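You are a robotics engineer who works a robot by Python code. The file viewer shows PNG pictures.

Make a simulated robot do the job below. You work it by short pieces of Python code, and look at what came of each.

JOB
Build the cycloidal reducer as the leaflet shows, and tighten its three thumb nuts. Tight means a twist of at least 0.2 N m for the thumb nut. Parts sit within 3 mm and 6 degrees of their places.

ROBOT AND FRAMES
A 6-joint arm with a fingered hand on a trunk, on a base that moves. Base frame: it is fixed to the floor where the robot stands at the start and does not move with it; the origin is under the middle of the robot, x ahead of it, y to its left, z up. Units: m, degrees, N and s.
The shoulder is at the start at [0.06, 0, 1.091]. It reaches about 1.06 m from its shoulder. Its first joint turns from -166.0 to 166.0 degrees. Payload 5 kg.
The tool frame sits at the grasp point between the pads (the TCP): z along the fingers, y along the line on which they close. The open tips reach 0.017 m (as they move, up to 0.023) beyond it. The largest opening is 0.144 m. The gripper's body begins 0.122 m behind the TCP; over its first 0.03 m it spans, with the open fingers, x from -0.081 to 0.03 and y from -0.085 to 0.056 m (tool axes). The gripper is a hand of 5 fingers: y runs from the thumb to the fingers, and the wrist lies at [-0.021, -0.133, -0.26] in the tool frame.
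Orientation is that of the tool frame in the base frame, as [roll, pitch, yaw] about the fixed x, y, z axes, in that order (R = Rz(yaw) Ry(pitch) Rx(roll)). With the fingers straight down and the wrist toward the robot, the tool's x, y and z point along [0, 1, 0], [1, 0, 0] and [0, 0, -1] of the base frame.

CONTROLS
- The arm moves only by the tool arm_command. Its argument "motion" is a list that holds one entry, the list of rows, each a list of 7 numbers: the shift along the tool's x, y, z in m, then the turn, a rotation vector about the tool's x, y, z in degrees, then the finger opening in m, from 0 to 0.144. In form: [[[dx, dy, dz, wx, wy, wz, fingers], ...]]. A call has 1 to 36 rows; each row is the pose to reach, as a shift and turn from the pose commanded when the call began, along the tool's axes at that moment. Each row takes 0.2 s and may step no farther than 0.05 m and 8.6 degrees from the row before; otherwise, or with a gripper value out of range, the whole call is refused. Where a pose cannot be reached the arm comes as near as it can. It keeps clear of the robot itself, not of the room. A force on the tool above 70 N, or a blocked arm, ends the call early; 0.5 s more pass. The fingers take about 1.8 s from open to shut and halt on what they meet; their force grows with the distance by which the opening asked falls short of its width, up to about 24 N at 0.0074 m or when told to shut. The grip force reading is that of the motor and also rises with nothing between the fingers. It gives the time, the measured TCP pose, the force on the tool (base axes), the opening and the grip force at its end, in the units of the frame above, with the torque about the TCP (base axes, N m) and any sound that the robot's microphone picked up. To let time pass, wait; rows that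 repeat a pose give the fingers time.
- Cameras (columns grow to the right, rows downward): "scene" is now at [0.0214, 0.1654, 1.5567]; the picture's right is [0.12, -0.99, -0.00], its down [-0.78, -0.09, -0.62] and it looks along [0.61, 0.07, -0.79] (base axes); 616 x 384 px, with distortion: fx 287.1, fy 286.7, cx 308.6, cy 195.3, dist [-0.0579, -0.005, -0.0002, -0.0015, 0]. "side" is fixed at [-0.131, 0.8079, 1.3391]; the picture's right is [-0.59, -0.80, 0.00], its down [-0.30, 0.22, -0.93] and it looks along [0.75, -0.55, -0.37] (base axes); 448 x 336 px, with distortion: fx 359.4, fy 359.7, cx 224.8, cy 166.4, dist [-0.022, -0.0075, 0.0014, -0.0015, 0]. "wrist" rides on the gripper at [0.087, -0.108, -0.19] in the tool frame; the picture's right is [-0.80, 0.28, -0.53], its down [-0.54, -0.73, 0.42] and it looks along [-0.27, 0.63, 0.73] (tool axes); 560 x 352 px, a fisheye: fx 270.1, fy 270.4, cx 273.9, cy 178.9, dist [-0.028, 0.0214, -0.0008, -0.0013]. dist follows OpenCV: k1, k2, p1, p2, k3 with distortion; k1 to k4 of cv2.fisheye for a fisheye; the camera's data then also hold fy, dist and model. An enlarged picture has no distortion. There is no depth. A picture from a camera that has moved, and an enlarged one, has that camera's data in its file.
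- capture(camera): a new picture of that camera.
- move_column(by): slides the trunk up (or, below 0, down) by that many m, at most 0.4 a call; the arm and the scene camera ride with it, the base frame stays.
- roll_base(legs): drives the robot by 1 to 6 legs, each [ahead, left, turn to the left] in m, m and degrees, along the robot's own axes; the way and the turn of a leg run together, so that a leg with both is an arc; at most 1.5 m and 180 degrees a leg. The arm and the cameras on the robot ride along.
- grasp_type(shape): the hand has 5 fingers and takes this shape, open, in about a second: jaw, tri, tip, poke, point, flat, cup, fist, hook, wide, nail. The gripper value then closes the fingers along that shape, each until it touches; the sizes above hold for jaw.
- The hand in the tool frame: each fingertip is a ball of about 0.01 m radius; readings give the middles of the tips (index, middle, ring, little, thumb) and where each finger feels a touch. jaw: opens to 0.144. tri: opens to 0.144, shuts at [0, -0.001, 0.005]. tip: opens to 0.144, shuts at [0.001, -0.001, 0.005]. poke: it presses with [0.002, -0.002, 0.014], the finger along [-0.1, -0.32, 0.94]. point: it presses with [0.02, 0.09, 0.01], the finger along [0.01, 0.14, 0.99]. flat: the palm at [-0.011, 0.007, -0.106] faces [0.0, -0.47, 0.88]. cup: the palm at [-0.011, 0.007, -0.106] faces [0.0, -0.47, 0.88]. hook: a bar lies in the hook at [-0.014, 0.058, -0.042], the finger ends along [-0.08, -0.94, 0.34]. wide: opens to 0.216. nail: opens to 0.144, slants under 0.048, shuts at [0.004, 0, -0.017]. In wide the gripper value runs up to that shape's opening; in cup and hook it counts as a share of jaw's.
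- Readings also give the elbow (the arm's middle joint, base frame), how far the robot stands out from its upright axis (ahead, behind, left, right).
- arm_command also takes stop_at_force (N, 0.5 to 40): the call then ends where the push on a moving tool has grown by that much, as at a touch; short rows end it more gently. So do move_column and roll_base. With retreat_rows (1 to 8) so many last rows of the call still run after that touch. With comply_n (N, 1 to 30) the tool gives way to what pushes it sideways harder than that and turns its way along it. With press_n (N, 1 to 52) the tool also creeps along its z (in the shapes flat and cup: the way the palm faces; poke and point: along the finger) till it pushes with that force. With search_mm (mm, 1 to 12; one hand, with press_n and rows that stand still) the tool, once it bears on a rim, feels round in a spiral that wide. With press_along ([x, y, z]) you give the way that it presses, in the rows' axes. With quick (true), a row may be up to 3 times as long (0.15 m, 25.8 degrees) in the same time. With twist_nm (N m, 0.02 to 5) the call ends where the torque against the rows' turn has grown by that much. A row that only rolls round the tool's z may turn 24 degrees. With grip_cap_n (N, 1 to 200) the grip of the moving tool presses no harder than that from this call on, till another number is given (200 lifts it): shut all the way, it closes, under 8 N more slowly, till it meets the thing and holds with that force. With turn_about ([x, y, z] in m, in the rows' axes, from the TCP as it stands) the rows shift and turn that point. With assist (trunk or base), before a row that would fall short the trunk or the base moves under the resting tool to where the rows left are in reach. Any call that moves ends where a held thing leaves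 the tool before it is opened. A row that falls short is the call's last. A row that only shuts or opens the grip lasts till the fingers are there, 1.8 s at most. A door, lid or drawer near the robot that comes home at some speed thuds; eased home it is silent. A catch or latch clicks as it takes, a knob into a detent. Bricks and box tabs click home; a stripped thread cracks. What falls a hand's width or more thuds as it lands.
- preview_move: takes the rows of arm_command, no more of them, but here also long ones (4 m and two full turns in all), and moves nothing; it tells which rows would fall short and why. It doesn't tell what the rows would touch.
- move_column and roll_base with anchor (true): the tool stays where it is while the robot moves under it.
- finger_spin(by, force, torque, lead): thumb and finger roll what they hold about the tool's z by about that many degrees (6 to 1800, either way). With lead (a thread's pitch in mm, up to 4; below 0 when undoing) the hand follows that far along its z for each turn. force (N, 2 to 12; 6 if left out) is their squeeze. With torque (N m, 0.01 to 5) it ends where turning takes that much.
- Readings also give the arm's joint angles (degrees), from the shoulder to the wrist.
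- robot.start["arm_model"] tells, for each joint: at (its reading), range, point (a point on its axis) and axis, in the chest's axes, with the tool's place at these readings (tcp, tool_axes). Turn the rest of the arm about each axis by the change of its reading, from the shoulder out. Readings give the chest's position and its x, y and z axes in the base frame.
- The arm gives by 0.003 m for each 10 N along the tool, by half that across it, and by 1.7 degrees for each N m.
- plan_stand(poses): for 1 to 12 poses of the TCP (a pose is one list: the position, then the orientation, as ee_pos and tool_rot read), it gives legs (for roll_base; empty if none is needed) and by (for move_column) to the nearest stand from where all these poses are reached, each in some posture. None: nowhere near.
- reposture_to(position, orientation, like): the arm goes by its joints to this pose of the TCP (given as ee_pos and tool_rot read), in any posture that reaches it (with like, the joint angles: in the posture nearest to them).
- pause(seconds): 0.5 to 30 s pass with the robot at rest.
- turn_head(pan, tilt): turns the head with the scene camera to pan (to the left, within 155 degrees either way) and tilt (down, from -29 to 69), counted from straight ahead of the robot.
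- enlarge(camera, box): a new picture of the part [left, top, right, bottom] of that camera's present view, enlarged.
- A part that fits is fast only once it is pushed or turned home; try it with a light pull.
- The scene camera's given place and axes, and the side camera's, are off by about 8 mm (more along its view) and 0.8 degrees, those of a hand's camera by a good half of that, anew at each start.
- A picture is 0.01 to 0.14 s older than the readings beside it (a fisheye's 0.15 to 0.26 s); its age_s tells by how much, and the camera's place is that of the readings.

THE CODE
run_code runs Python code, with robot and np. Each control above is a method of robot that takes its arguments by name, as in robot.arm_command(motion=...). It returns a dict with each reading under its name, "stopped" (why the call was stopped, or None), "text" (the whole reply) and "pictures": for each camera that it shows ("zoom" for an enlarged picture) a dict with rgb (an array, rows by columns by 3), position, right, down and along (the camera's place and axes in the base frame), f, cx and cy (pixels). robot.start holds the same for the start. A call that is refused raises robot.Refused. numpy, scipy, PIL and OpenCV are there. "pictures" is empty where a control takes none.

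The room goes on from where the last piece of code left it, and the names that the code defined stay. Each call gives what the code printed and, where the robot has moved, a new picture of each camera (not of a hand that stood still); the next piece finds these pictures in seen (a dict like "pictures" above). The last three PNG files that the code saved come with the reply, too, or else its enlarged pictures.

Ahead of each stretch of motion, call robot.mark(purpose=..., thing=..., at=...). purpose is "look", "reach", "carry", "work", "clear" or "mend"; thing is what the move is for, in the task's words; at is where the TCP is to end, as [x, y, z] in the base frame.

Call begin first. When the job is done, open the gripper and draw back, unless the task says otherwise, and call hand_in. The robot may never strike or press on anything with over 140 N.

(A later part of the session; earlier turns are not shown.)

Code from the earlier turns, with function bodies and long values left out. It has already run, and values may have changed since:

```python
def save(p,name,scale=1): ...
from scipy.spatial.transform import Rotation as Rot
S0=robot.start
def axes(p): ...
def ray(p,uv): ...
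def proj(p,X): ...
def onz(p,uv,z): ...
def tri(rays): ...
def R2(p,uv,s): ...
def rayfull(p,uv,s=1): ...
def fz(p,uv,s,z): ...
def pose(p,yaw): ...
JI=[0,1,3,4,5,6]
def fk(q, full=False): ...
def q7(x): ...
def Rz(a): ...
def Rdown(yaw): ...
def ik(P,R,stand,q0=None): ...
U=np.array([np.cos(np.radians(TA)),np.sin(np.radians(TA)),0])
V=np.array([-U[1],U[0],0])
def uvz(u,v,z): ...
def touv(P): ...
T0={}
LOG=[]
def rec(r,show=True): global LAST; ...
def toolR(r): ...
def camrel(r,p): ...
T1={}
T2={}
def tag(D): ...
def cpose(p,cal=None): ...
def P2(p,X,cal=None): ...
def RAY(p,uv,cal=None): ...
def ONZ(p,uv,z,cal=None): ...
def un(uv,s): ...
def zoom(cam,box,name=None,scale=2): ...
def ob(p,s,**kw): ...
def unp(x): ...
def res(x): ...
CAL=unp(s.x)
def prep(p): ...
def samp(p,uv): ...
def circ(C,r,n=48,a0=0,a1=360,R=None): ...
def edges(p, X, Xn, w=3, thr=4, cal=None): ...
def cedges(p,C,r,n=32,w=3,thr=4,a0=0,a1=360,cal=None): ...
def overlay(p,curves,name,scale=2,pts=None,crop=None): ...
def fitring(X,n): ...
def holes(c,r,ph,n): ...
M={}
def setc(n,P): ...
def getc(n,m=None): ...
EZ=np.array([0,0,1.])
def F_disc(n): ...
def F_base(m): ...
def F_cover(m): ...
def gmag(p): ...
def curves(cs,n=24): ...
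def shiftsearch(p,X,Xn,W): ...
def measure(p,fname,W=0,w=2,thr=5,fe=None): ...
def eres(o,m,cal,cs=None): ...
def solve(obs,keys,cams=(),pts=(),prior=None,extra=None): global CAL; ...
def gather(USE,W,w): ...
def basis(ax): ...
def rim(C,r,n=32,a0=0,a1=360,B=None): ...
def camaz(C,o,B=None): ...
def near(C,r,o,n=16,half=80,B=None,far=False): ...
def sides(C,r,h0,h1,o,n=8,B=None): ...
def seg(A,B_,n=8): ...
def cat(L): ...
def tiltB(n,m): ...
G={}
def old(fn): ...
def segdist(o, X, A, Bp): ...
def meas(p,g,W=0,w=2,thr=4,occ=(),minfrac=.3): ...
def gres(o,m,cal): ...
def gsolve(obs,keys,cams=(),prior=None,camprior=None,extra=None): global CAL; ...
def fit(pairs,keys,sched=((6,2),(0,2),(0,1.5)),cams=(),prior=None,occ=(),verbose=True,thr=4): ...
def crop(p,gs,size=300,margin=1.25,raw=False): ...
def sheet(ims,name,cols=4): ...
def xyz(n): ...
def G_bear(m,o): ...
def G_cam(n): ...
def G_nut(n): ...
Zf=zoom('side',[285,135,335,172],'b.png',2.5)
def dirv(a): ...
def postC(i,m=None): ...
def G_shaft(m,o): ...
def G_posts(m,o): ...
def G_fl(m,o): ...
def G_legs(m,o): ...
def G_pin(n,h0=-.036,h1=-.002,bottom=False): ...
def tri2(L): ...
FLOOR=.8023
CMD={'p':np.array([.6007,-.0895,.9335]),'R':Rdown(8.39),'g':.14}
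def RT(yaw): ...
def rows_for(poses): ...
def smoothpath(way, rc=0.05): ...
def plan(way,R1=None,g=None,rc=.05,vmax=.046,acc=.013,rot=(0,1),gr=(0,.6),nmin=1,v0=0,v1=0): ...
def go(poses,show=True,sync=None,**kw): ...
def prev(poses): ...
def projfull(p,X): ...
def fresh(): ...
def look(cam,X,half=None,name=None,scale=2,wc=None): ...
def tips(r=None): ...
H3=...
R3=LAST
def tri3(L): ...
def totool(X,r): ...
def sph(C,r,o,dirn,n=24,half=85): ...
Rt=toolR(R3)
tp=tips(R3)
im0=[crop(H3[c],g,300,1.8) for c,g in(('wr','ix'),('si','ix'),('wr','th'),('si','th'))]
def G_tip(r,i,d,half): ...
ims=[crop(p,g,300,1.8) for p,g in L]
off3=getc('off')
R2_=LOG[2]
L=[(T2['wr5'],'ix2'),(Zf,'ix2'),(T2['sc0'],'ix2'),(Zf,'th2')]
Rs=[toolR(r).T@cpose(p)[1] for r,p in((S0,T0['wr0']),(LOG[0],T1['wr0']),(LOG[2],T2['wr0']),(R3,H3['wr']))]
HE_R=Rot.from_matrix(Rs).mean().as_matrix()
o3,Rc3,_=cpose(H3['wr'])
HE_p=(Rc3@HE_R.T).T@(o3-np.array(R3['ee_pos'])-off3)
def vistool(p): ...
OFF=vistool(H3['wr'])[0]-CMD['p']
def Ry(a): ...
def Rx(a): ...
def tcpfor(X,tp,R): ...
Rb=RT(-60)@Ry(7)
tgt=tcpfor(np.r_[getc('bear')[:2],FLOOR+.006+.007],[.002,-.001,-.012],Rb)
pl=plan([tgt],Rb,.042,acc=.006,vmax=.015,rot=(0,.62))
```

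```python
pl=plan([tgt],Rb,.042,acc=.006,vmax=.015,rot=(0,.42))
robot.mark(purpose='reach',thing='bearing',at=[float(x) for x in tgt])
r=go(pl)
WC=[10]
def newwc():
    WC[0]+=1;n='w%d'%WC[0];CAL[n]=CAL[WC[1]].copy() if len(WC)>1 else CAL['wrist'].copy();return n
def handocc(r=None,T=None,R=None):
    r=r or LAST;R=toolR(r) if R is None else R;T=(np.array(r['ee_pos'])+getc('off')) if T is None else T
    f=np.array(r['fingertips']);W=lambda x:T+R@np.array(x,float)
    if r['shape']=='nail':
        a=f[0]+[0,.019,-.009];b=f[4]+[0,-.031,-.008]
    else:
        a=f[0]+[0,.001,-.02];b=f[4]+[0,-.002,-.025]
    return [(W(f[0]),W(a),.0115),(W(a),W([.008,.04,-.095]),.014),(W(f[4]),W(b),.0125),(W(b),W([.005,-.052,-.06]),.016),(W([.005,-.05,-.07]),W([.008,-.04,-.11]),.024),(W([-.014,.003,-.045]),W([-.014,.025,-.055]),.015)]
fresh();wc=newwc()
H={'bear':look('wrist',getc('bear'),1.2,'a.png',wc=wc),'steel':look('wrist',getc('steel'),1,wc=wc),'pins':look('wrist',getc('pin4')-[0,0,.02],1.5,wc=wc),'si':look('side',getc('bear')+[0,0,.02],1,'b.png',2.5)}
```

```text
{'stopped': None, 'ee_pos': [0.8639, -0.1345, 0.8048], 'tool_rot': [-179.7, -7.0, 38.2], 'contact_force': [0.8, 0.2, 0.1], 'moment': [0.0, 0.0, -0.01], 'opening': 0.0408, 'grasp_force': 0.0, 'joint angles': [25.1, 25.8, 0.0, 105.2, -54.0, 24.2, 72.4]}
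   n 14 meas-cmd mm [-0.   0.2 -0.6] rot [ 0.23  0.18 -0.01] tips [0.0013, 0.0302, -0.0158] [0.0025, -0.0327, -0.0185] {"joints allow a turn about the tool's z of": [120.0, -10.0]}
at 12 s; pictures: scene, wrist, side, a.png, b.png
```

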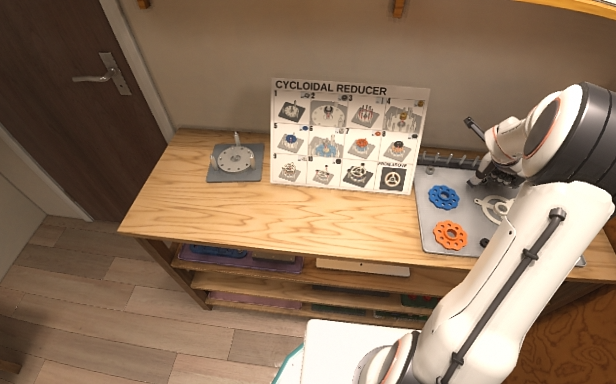

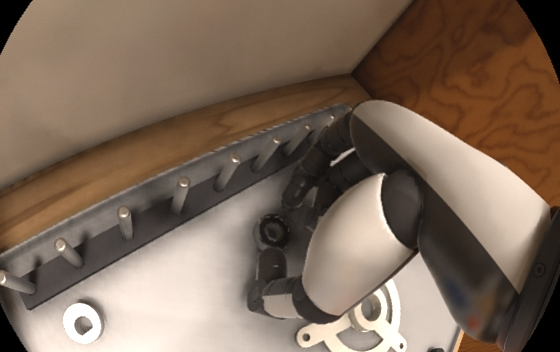

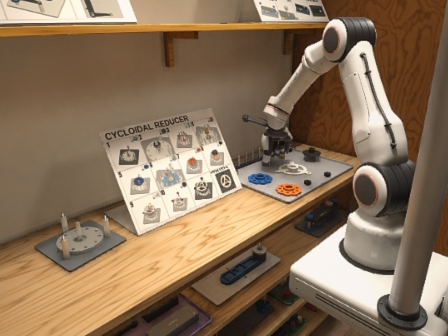

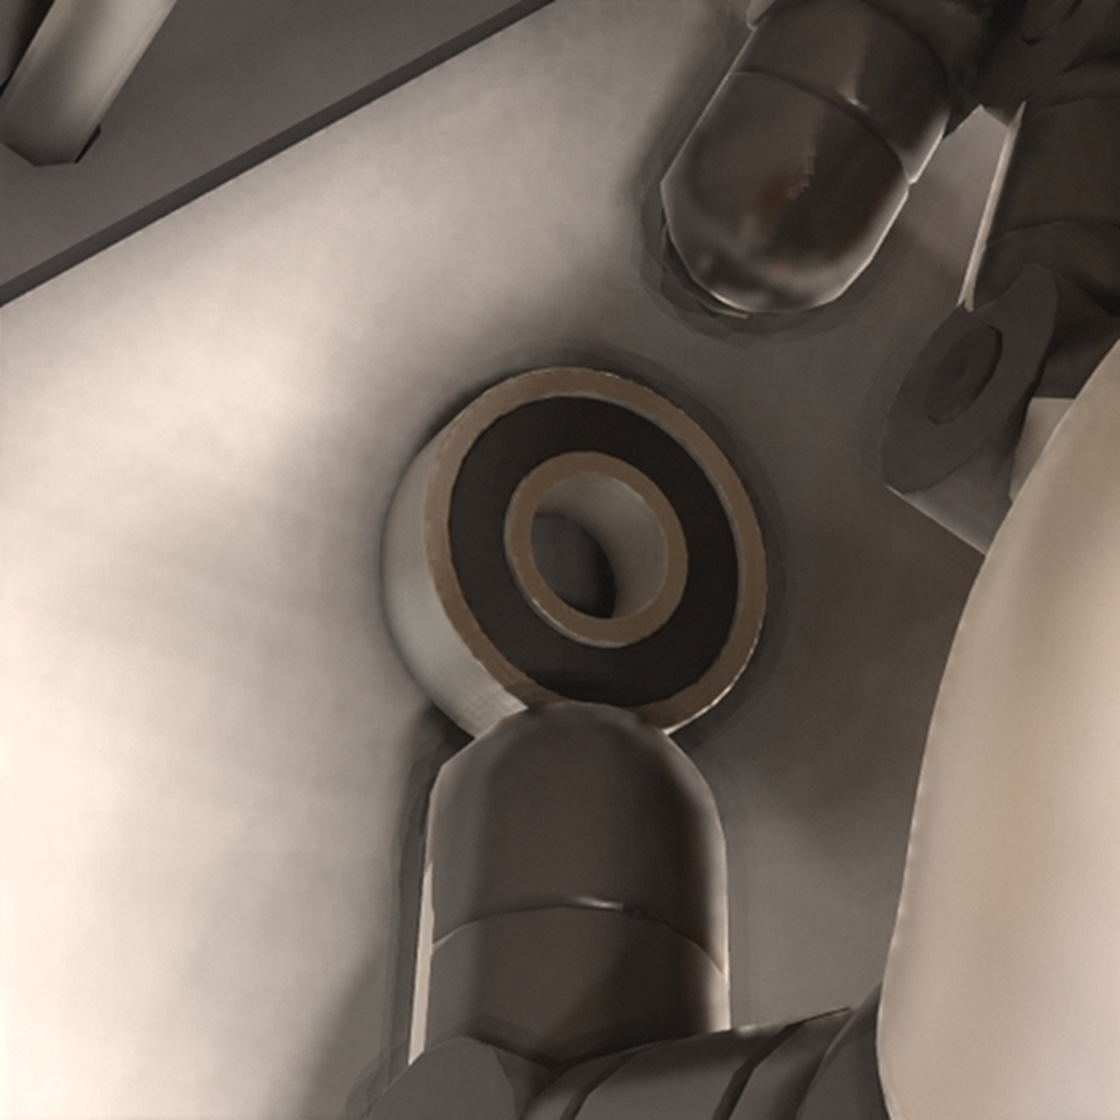

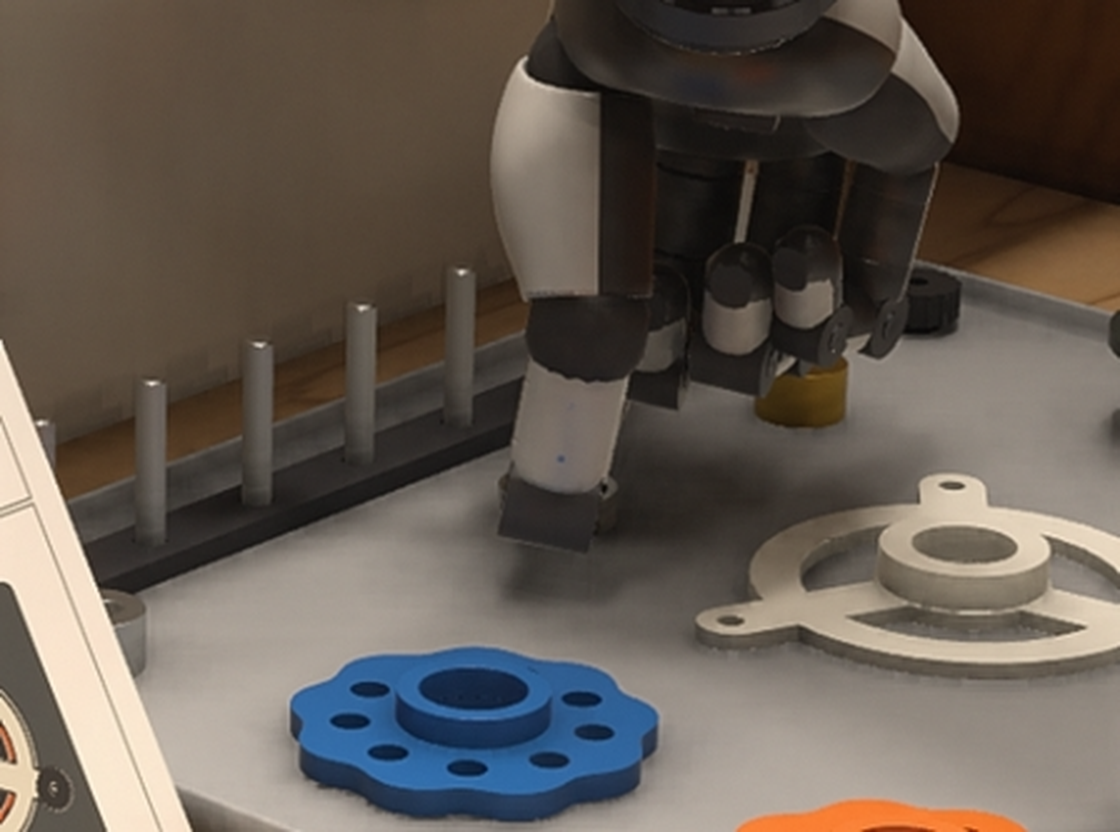

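```python
setc('off',OFF)
def pnp(pairs,wc,sched=((14,3),(3,2),(0,2),(0,1.5)),occ=None,sheetname=None):
    obs=fit(pairs,[],cams=[wc],sched=sched,occ=handocc() if occ is None else occ)
    T,R=vistool(pairs[0][0])
    print('  visTCP',T,'-cmd',np.round((T-CMD['p'])*1e3,1),'-meas',np.round((T-LAST['ee_pos'])*1e3,1),'rot-cmd',np.round(np.degrees(Rot.from_matrix(R@CMD['R'].T).as_rotvec()),2))
    if sheetname: sheet([crop(o['p'],o['f']) for o in obs],sheetname)
    return T,R
T,R=pnp([(H['bear'],'bear'),(H['steel'],'steel')]+[(H['pins'],'pin%d'%i) for i in(3,4,5)],wc,sheetname='a.png')
print(R.T@(getc('bear')-T), 'want', R.T@(np.r_[getc('bear')[:2],0]-np.r_[(T+R@[.002,-.001,-.012])[:2],0]))
```

```text
res [('w11', 'bear', 59, 0.23), ('w11', 'steel', 103, 0.51), ('w11', 'pin3', 34, 0.22), ('w11', 'pin4', 37, 0.28), ('w11', 'pin5', 37, 0.23)]
  visTCP [ 0.8688 -0.1358  0.8058] -cmd [ 4.8 -1.1  0.3] -meas [ 4.9 -1.3  1. ] rot-cmd [ 0.04 -0.05 -0.05]
[ 0.0027 -0.0034 -0.006 ] want [ 0.0014 -0.0024  0.0002]
at 12 s; pictures: a.png
```

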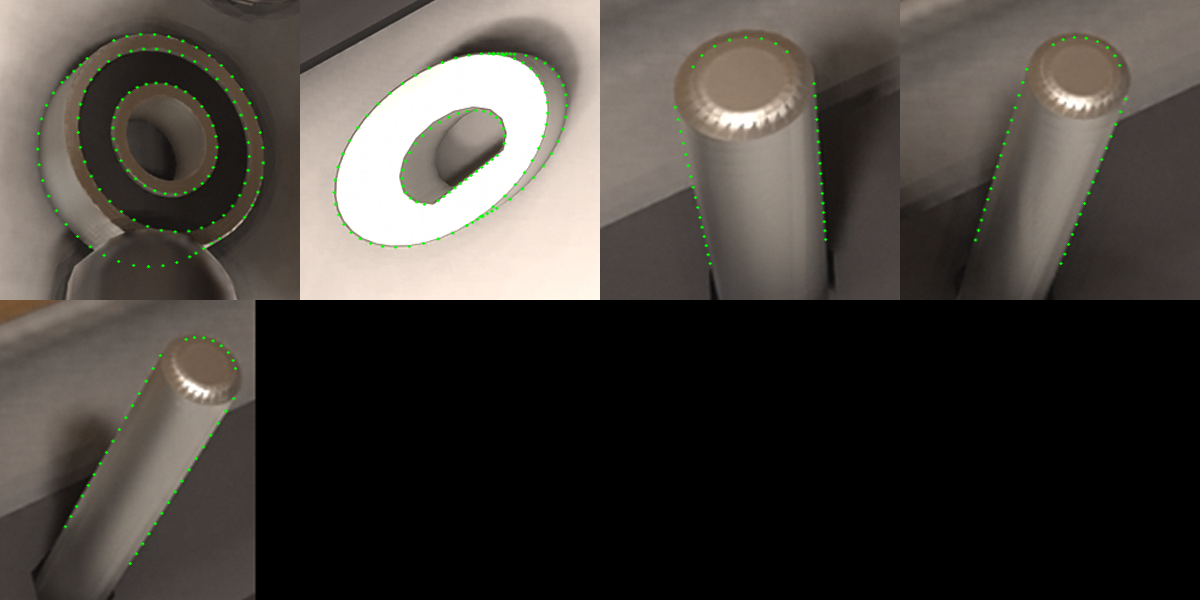

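```python
OFF=T-CMD['p']
tgt=tcpfor(np.r_[getc('bear')[:2],FLOOR+.006+.003],[.002,-.001,-.012],Rb)
def line(tgt,n,R=None,g=None,ease=True):
    R0=CMD['R'];R=R0 if R is None else R;g0=CMD['g'];g=g0 if g is None else g;rv=Rot.from_matrix(R0.T@R).as_rotvec();out=[]
    for k in range(1,n+1):
        x=k/n;x=.5*x+.5*x*x*(3-2*x) if ease else x
        out.append((CMD['p']+(np.array(tgt)-CMD['p'])*x,R0@Rot.from_rotvec(rv*x).as_matrix(),g0+(g-g0)*x))
    return out
def stay(n,g=None): return [(CMD['p'].copy(),CMD['R'],CMD['g'] if g is None else g)]*n
def down(): return [float(x) for x in CMD['R'].T@np.array([0,0,-1.])]
robot.mark(purpose='reach',thing='bearing',at=[float(x) for x in tgt-[0,0,.003]])
r=go(line(tgt,2))
r=go(stay(3),press_n=3,press_along=down());print(r['text'])
```

```text
{'stopped': None, 'ee_pos': [0.8629, -0.1317, 0.7983], 'tool_rot': [-179.8, -6.9, 38.2], 'contact_force': [0.0, -0.1, -1.0], 'moment': [0.01, -0.03, -0.02], 'opening': 0.0408, 'grasp_force': 0.0, 'joint angles': [24.8, 26.3, 0.0, 105.6, -56.0, 23.8, 74.9]}
   n 2 meas-cmd mm [-0.7  0.3 -0.5] rot [ 0.09  0.2  -0.03] tips [0.0013, 0.0302, -0.0158] [0.0025, -0.0327, -0.0185] {"joints allow a turn about the tool's z of": [120.0, -10.0]}
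{'stopped': None, 'ee_pos': [0.8624, -0.1315, 0.7978], 'tool_rot': [-179.8, -7.0, 38.2], 'contact_force': [0.2, 0.2, 3.1], 'moment': [-0.02, -0.05, -0.05], 'opening': 0.0413, 'grasp_force': 0.2, 'joint angles': [24.8, 26.5, 0.0, 105.6, -56.3, 23.5, 75.4]}
   n 3 meas-cmd mm [0. 0. 0.] rot [ 0.16  0.12 -0.03] tips [0.0034, 0.031, -0.0158] [0.0025, -0.0327, -0.0185] {'mean force': [-0.28, 0.3, 1.8], 'touch': [[0.0082, 0.0263, -0.006], None, None, None, [-0.0028, -0.0253, -0.0072]], "joints allow a turn about the tool's z of": [120.0, -10.0]}
t: 13.1
ee_pos: [0.8624, -0.1315, 0.7978]
tool_rot: [-179.8, -7.0, 38.2]
contact_force: [0.2, 0.2, 3.1]
mean force: [-0.28, 0.3, 1.8]
moment: [-0.02, -0.05, -0.05]
opening: 0.0413
grasp_force: 0.2
shape: nail
fingertips: [[0.0034, 0.031, -0.0158], [-0.0132, -0.0062, -0.0672], [-0.035, -0.01, -0.0782], [-0.0509, -0.0123, -0.0884], [0.0025, -0.0327, -0.0185]]
touch: [[0.0082, 0.0263, -0.006], -, -, -, [-0.0028, -0.0253, -0.0072]]
joint angles: [24.8, 26.5, 0.0, 105.6, -56.3, 23.5, 75.4]
elbow: [0.4234, 0.0354, 1.3019]
joints allow a turn about the tool's z of: [120.0, -10.0]
trunk travel left (down, up): [-0.41, 0.18]
robot x, y, heading: [0.1788, 0.0818, 8.2]
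stands out: [0.698, 0.319, 0.319, 0.392]
chest position: [0.1784, 0.0784, 1.0019]
chest axes: [[0.9893, 0.1458, -0.0009], [-0.1458, 0.9893, 0.0002], [0.0009, -0.0001, 1.0]]
head pan, tilt: [6.8, 51.7]
at 13 s; pictures: scene, wrist, side
```

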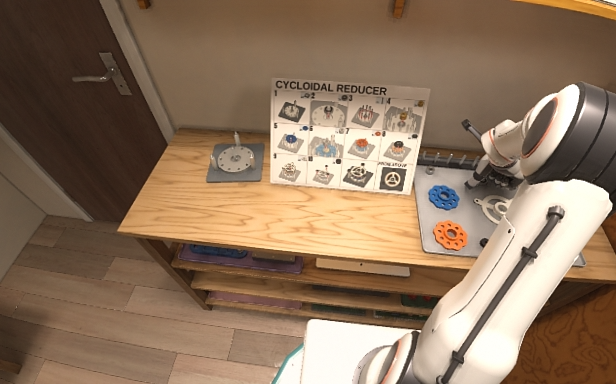

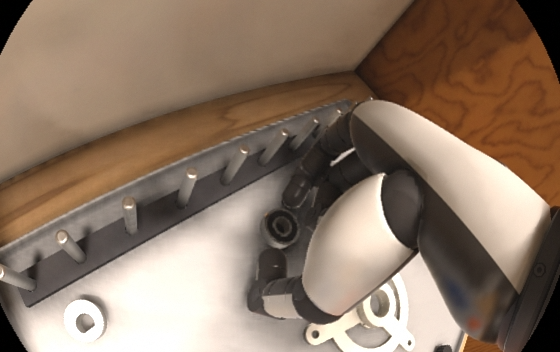

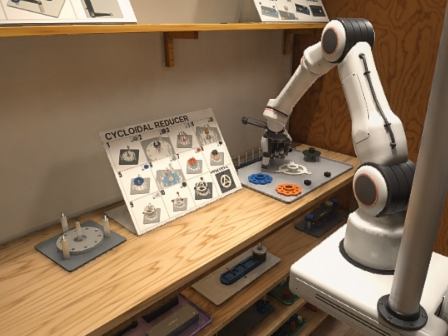

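```python
robot.mark(purpose='reach',thing='bearing',at=[float(x) for x in CMD['p']])
r=go(stay(2,0.0),press_n=3,press_along=down(),grip_cap_n=6)
fresh();look('wrist',getc('bear'),1.2,'a.png')
```

```text
{'stopped': None, 'ee_pos': [0.8623, -0.131, 0.7978], 'tool_rot': [-179.8, -7.0, 38.2], 'contact_force': [-1.2, -1.2, 2.6], 'moment': [0.0, -0.01, 0.0], 'opening': 0.0303, 'grasp_force': 6.3, 'joint angles': [24.8, 26.5, 0.0, 105.7, -56.4, 23.6, 75.6]}
   n 2 meas-cmd mm [0. 0. 0.] rot [ 0.16  0.12 -0.03] tips [0.0027, 0.0253, -0.0157] [0.0029, -0.0259, -0.0188] {'mean force': [0.18, -0.34, 3.03], 'touch': [[0.0058, 0.0181, -0.009], None, None, None, [-0.0005, -0.0171, -0.0121]], "joints allow a turn about the tool's z of": [120.0, -10.0]}
at 14 s; pictures: scene, wrist, side, a.png
```

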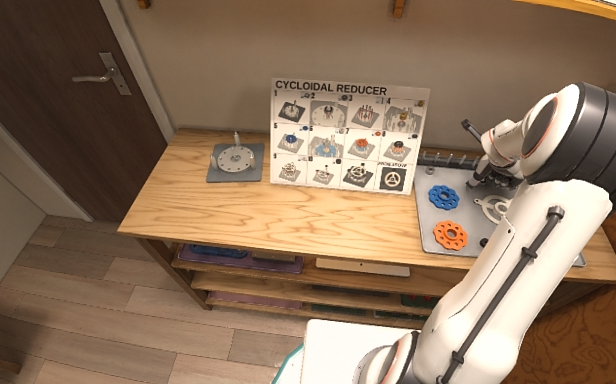

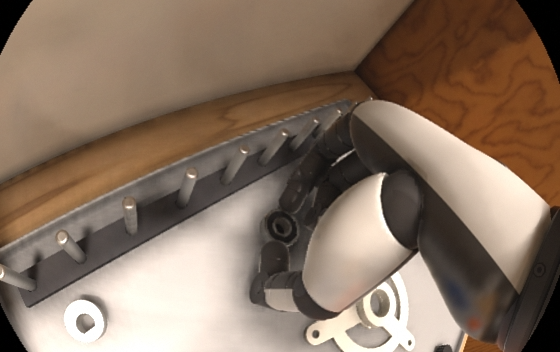

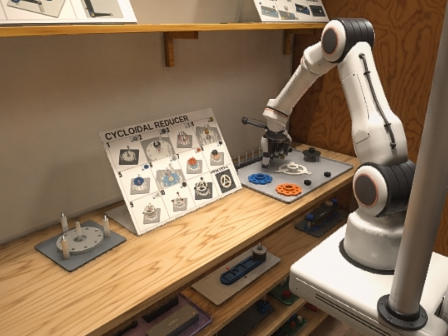

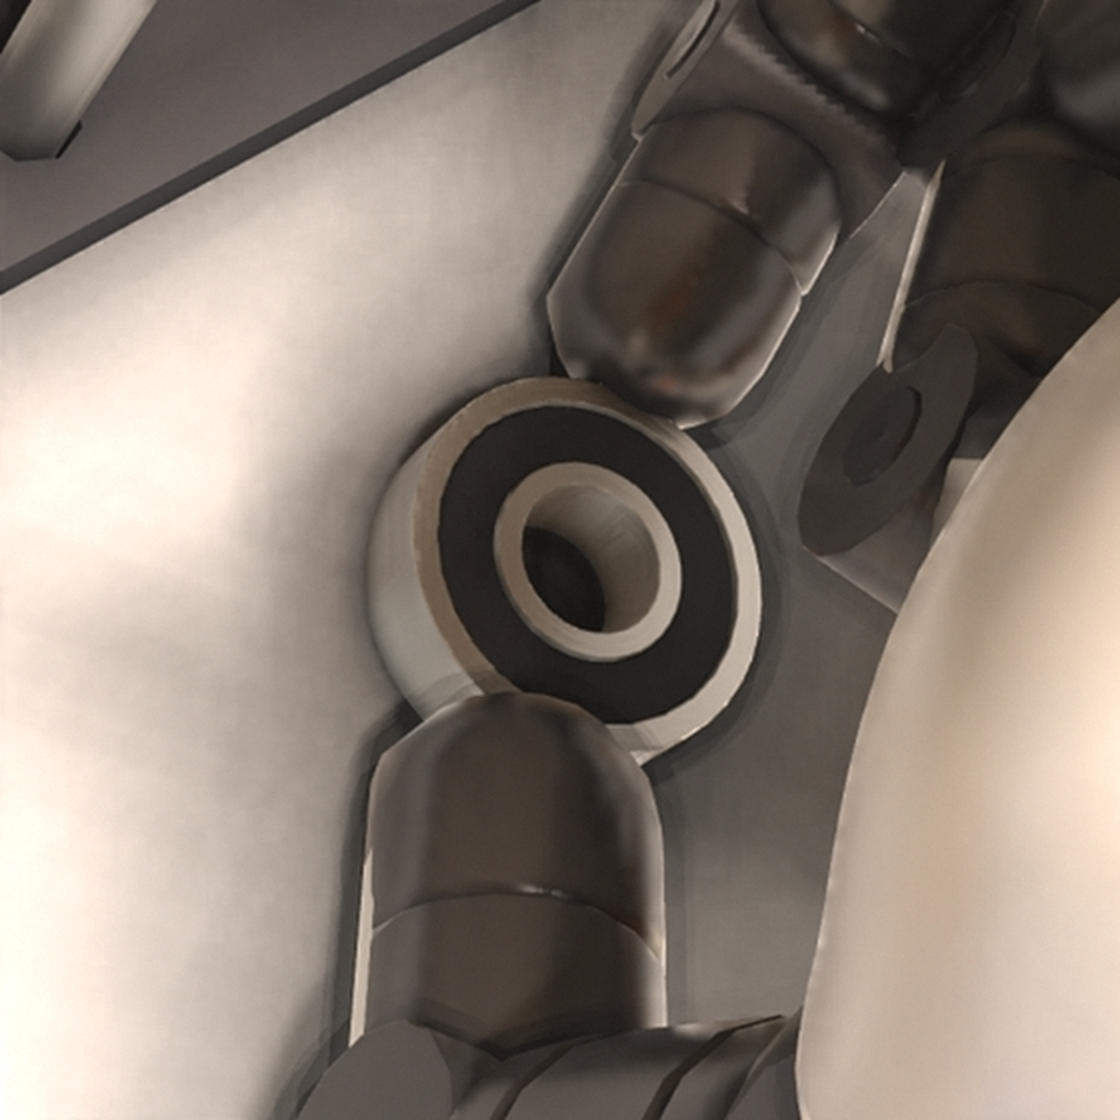

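```python
tgt=CMD['p']+[0,0,.045]
robot.mark(purpose='carry',thing='bearing',at=[float(x) for x in tgt])
r=go(line(tgt,6))
fresh();wc=newwc();T=np.array(LAST['ee_pos'])+OFF
H={'bear':look('wrist',T+[0,0,.012],1.2,'a.png',wc=wc),'steel':look('wrist',getc('steel'),1,wc=wc),'pins':look('wrist',getc('pin4')-[0,0,.02],1.5,wc=wc),'si':look('side',T+[0,0,.02],1,wc=wc),'sc':look('scene',T+[0,0,.02],1,'b.png')}
```

```text
{'stopped': None, 'ee_pos': [0.8629, -0.1316, 0.8423], 'tool_rot': [-179.8, -6.9, 38.2], 'contact_force': [0.0, -0.4, -0.9], 'moment': [-0.01, -0.01, 0.0], 'opening': 0.0262, 'grasp_force': 6.4, 'joint angles': [24.8, 22.5, 0.0, 104.3, -48.2, 28.0, 64.3]}
   n 6 meas-cmd mm [ 0.6 -0.6 -0.5] rot [ 0.09  0.2  -0.03] tips [0.0025, 0.0225, -0.0158] [0.0029, -0.0259, -0.0188] {'touch': [[0.0031, 0.0148, -0.0158], None, None, None, [0.0029, -0.0169, -0.0148]], "joints allow a turn about the tool's z of": [110.0, -10.0]}
at 16 s; pictures: scene, wrist, side, a.png, b.png
```

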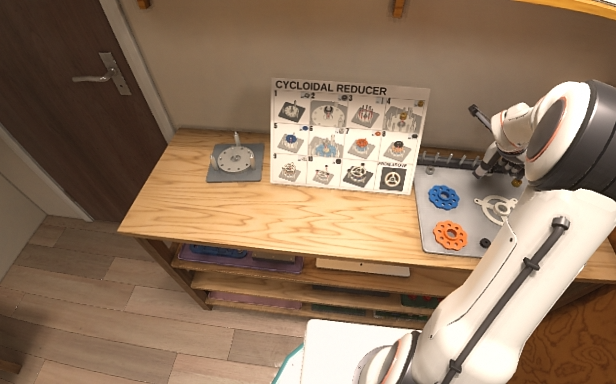

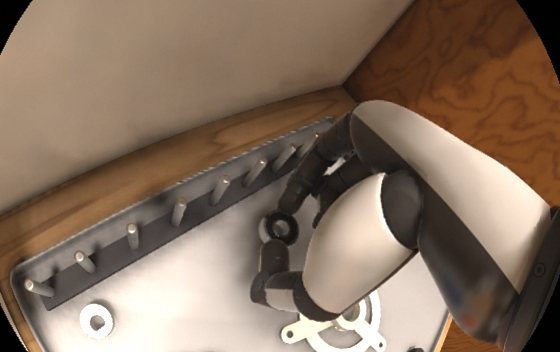

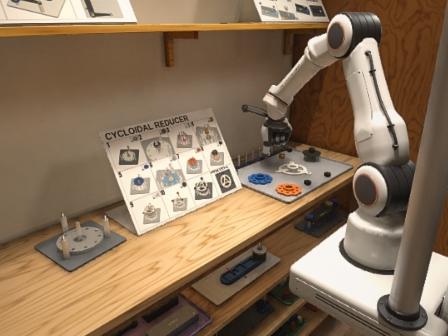

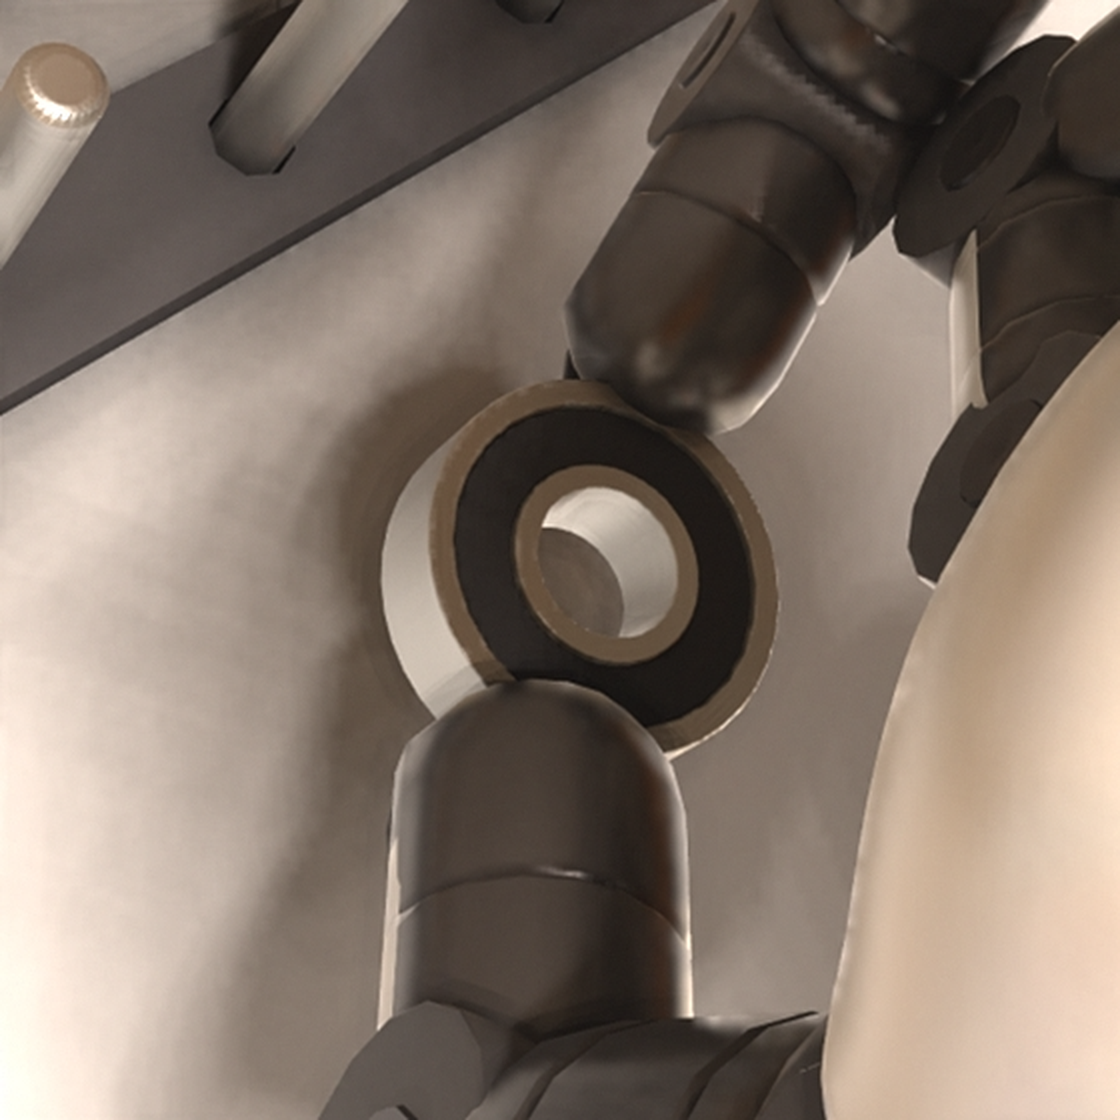

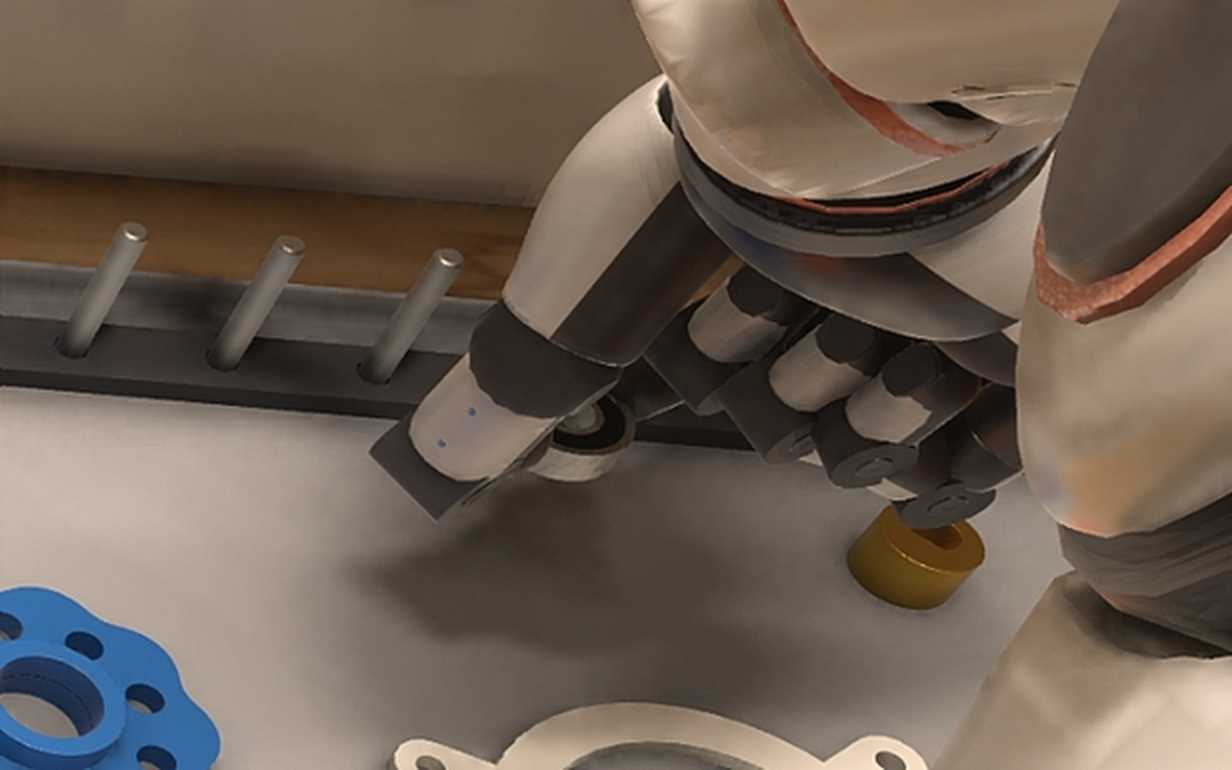

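```python
T,R=pnp([(H['steel'],'steel')]+[(H['pins'],'pin%d'%i) for i in(3,4,5)],wc)
setc('off',T-LAST['ee_pos'])
setc('bear',T+R@[.002,-.001,-.0165]);M.update(beartx=0,bearty=0)
occ=[(a,b,r*.85) for a,b,r in handocc(T=T,R=R)]
obs=fit([(H['bear'],'bear'),(H['sc'],'bear')],xyz('bear')+['beartx','bearty'],sched=((14,3),(2,2),(0,1.5)),occ=occ)
def inhand(n,T,R): return R.T@(getc(n)-T),R.T@tiltB(n,M)
hp,hB=inhand('bear',T,R);print(hp,hB[:,2],np.degrees([M['beartx'],M['bearty']]))
sheet([crop(H[k],'bear',400) for k in('bear','sc')],'a.png')
SPH=[(x,y,z,.02) for x in(-.062,-.04,-.015,.012) for y,z in((.038,-.10),(.01,-.12),(-.02,-.138),(-.04,-.15))]+[(-.021,-.055,-.16,.05),(-.021,-.091,-.204,.055),(-.021,-.133,-.26,.07),(.087,-.115,-.2,.03),(.05,-.11,-.21,.02),
(-.056,0,-.07,.015),(-.058,.03,-.072,.015),(-.036,0,-.058,.015),(-.036,.032,-.062,.015),(-.014,.005,-.045,.014),(-.014,.035,-.055,.014),(.008,-.045,-.09,.026),(.005,-.05,-.055,.016),(0,.045,-.045,.014),(0,.035,0,.012),(0,-.035,0,.012),(0,-.055,-.025,.015)]
SPH=np.array(SPH)
def leafdist(X):
    q=np.c_[X@U,X@V,X[:,2]];a=np.array([.756,.80]);b=np.array([.906,1.066]);d=b-a
    t=np.clip(((q[:,[0,2]]-a)@d)/(d@d),0,1);dd=np.linalg.norm(q[:,[0,2]]-a-t[:,None]*d,axis=1)
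    return np.hypot(dd,np.maximum(0,np.maximum(q[:,1]-.400,-.022-q[:,1])))
def clear(poses,held=0,hz=0,verbose=True):
    out=[];poses=list(poses)
    if len(poses)>1: poses=poses+[((a[0]+b[0])/2,a[1],0) for a,b in zip(poses,poses[1:])]
    for p,R,g in poses:
        X=p+OFF+SPH[:,:3]@R.T;r=SPH[:,3]
        if held: X=np.vstack([X,circ(p+OFF+R[:,2]*hz,held,12)]);r=np.r_[r,np.full(12,.005)]
        l=leafdist(X)-r;out.append((l.min(),(.983-X@U-r).min(),(X@V+.595-r).min(),l.argmin()))
    out=np.array(out);i=out[:,0].argmin()
    if verbose: print('clear leaflet %.3f (row %d, sphere %d) wall %.3f right %.3f'%(out[i,0],i,out[i,3],out[:,1].min(),out[:,2].min()))
    return out[:,:3].min()
def joints(poses,step=3):
    q=np.array(LAST['joint angles']);Q=[]
    for p,R,g in poses:
        q,e=ik(p,R,(.1785,.0795,8.39,LAST['chest position'][2]),q);Q.append(np.r_[q[JI],e])
    Q=np.array(Q);print('J6 min %.0f, J4 %.0f..%.0f, max step'%(Q[:,4].min(),Q[:,2].min(),Q[:,2].max()),np.round(np.abs(np.diff(Q[:,:6],axis=0)).max(0)),'err',round(Q[:,6].max(),1),'end',np.round(Q[-1,:6]))
    return Q
BC=getc('base');ZB=BC[2]
def Ralign(R,axis_t):
    # smallest turn that stands the held axis upright
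    a=R@axis_t;v=np.cross(a,EZ);return Rot.from_rotvec(v/max(np.linalg.norm(v),1e-9)*np.arccos(np.clip(a[2],-1,1))).as_matrix()@R
Rp=Ralign(Rdown(46.65)@Ry(7),hB[:,2]);print(Rot.from_matrix(Rdown(46.65).T@Rp).as_rotvec(degrees=True))
OFF=T-CMD['p']
tgt=tcpfor(BC+[0,0,.0504+.010+.012],hp,Rp)
pl=plan([uvz(.80,-.24,.90),uvz(.68,-.02,.94),uvz(.68,.40,.94),np.r_[tgt[:2],.92],tgt],Rp,rc=[.1,.2,.2,.04],rot=(.03,.9))
print(len(pl));clear(pl,.016);Q=joints(pl);print(prev(pl))
```

```text
res [('w12', 'steel', 30, 0.4), ('w12', 'pin3', 16, 0.33), ('w12', 'pin4', 9, 0.51), ('w12', 'pin5', 33, 0.09)]
  visTCP [ 0.8688 -0.1328  0.8423] -cmd [ 6.5 -1.8 -0.5] -meas [ 5.9 -1.2 -0. ] rot-cmd [-1.43 -0.81  0.62]
bearx=0.8673(0.0000) beary=-0.1311(0.0001) bearz=0.8566(0.0001) beartx=-0.0332(0.0042) bearty=0.0468(0.0033)
  res [('w12', 'bear', 81, 0.26), ('scene', 'bear', 36, 0.61)]
[ 0.0016 -0.0019 -0.0143] [ 0.1209 -0.0288 -0.9922] [-1.8996  2.6833]
[1.6473 6.9469 0.1008]
24
clear leaflet 0.027 (row 42, sphere 0) wall 0.054 right 0.251
J6 min 28, J4 79..137, max step [ 5.  7. 10.  4.  3.  6.] err 0.0 end [-35.  35.  80.   5.  36. -21.]
every row is in reach
fingertips at the last pose, as now bent (base frame): [[0.756, 0.659, 0.89], [0.757, 0.626, 0.957], [0.772, 0.608, 0.963], [0.785, 0.594, 0.968], [0.723, 0.624, 0.894]]
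at 16 s; pictures: scene, wrist, side, a.png
```

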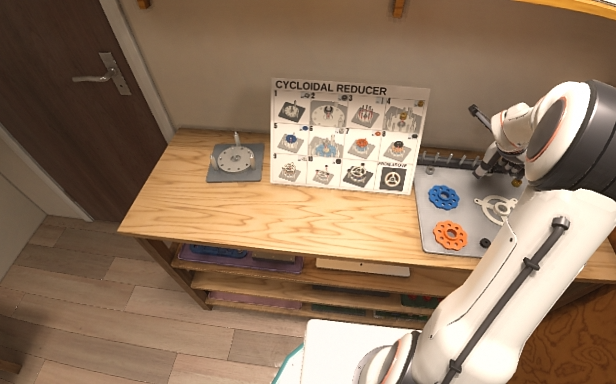

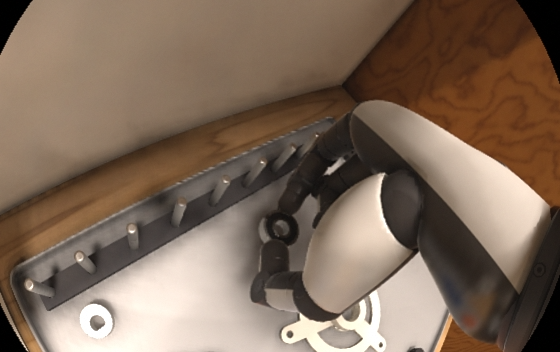

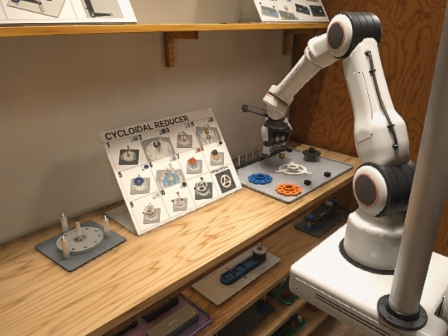

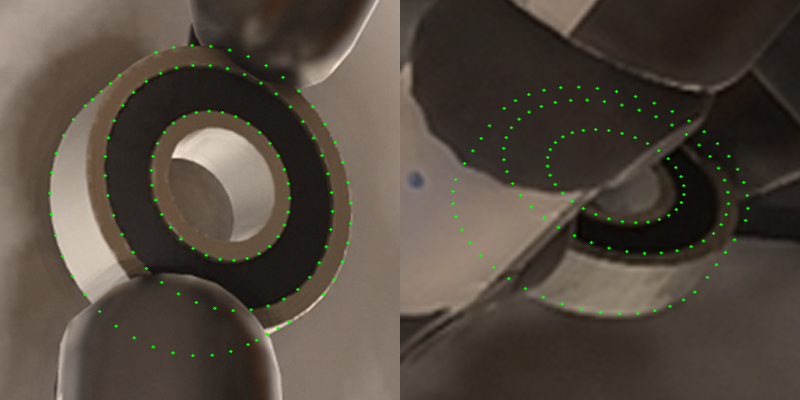

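```python
OFF=np.array([.0045,0,0])
Rp=Ralign(Rdown(46.65)@Ry(7),np.array([.121,-.02,-.992])/np.linalg.norm([.121,-.02,-.992]))
tgt=tcpfor(BC+[0,0,.0504+.010+.012],hp,Rp)
pl=plan([uvz(.80,-.24,.90),uvz(.68,-.02,.93),uvz(.67,.47,.93),np.r_[tgt[:2],.91],tgt],Rp,rc=[.1,.2,.2,.04],rot=(.03,.9))
print(len(pl));clear(pl,.016)
robot.mark(purpose='carry',thing='bearing',at=[float(x) for x in tgt])
r=go(pl)
fresh();wc=newwc();CAL[wc]=CAL['wrist'].copy();T=np.array(LAST['ee_pos'])+OFF
H={'bear':look('wrist',T+[0,0,.005],1.2,'a.png',wc=wc),'base':look('wrist',BC,1.7,'b.png',wc=wc),'si':look('side',BC+[0,0,.04],1,'c.png',2.5),'sc':look('scene',BC+[0,0,.04],1)}
```

```text
24
clear leaflet 0.028 (row 23, sphere 3) wall 0.055 right 0.253
{'stopped': None, 'ee_pos': [0.7425, 0.64, 0.8746], 'tool_rot': [-178.5, -6.9, 136.3], 'contact_force': [0.6, 0.3, -0.3], 'moment': [0.01, -0.04, 0.03], 'opening': 0.0261, 'grasp_force': 6.2, 'joint angles': [-34.4, 34.4, 0.0, 80.2, 6.2, 35.7, -21.2]}
   n 24 meas-cmd mm [ 0.2 -0.8 -1.5] rot [-0.28  0.2  -0.17] tips [0.004, 0.0228, -0.0165] [0.0029, -0.0259, -0.0188] {'touch': [[0.0026, 0.0147, -0.0162], None, None, None, [0.0047, -0.017, -0.015]], "joints allow a turn about the tool's z of": [90.0, -70.0]}
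at 21 s; pictures: scene, wrist, side, a.png, b.png, c.png
```

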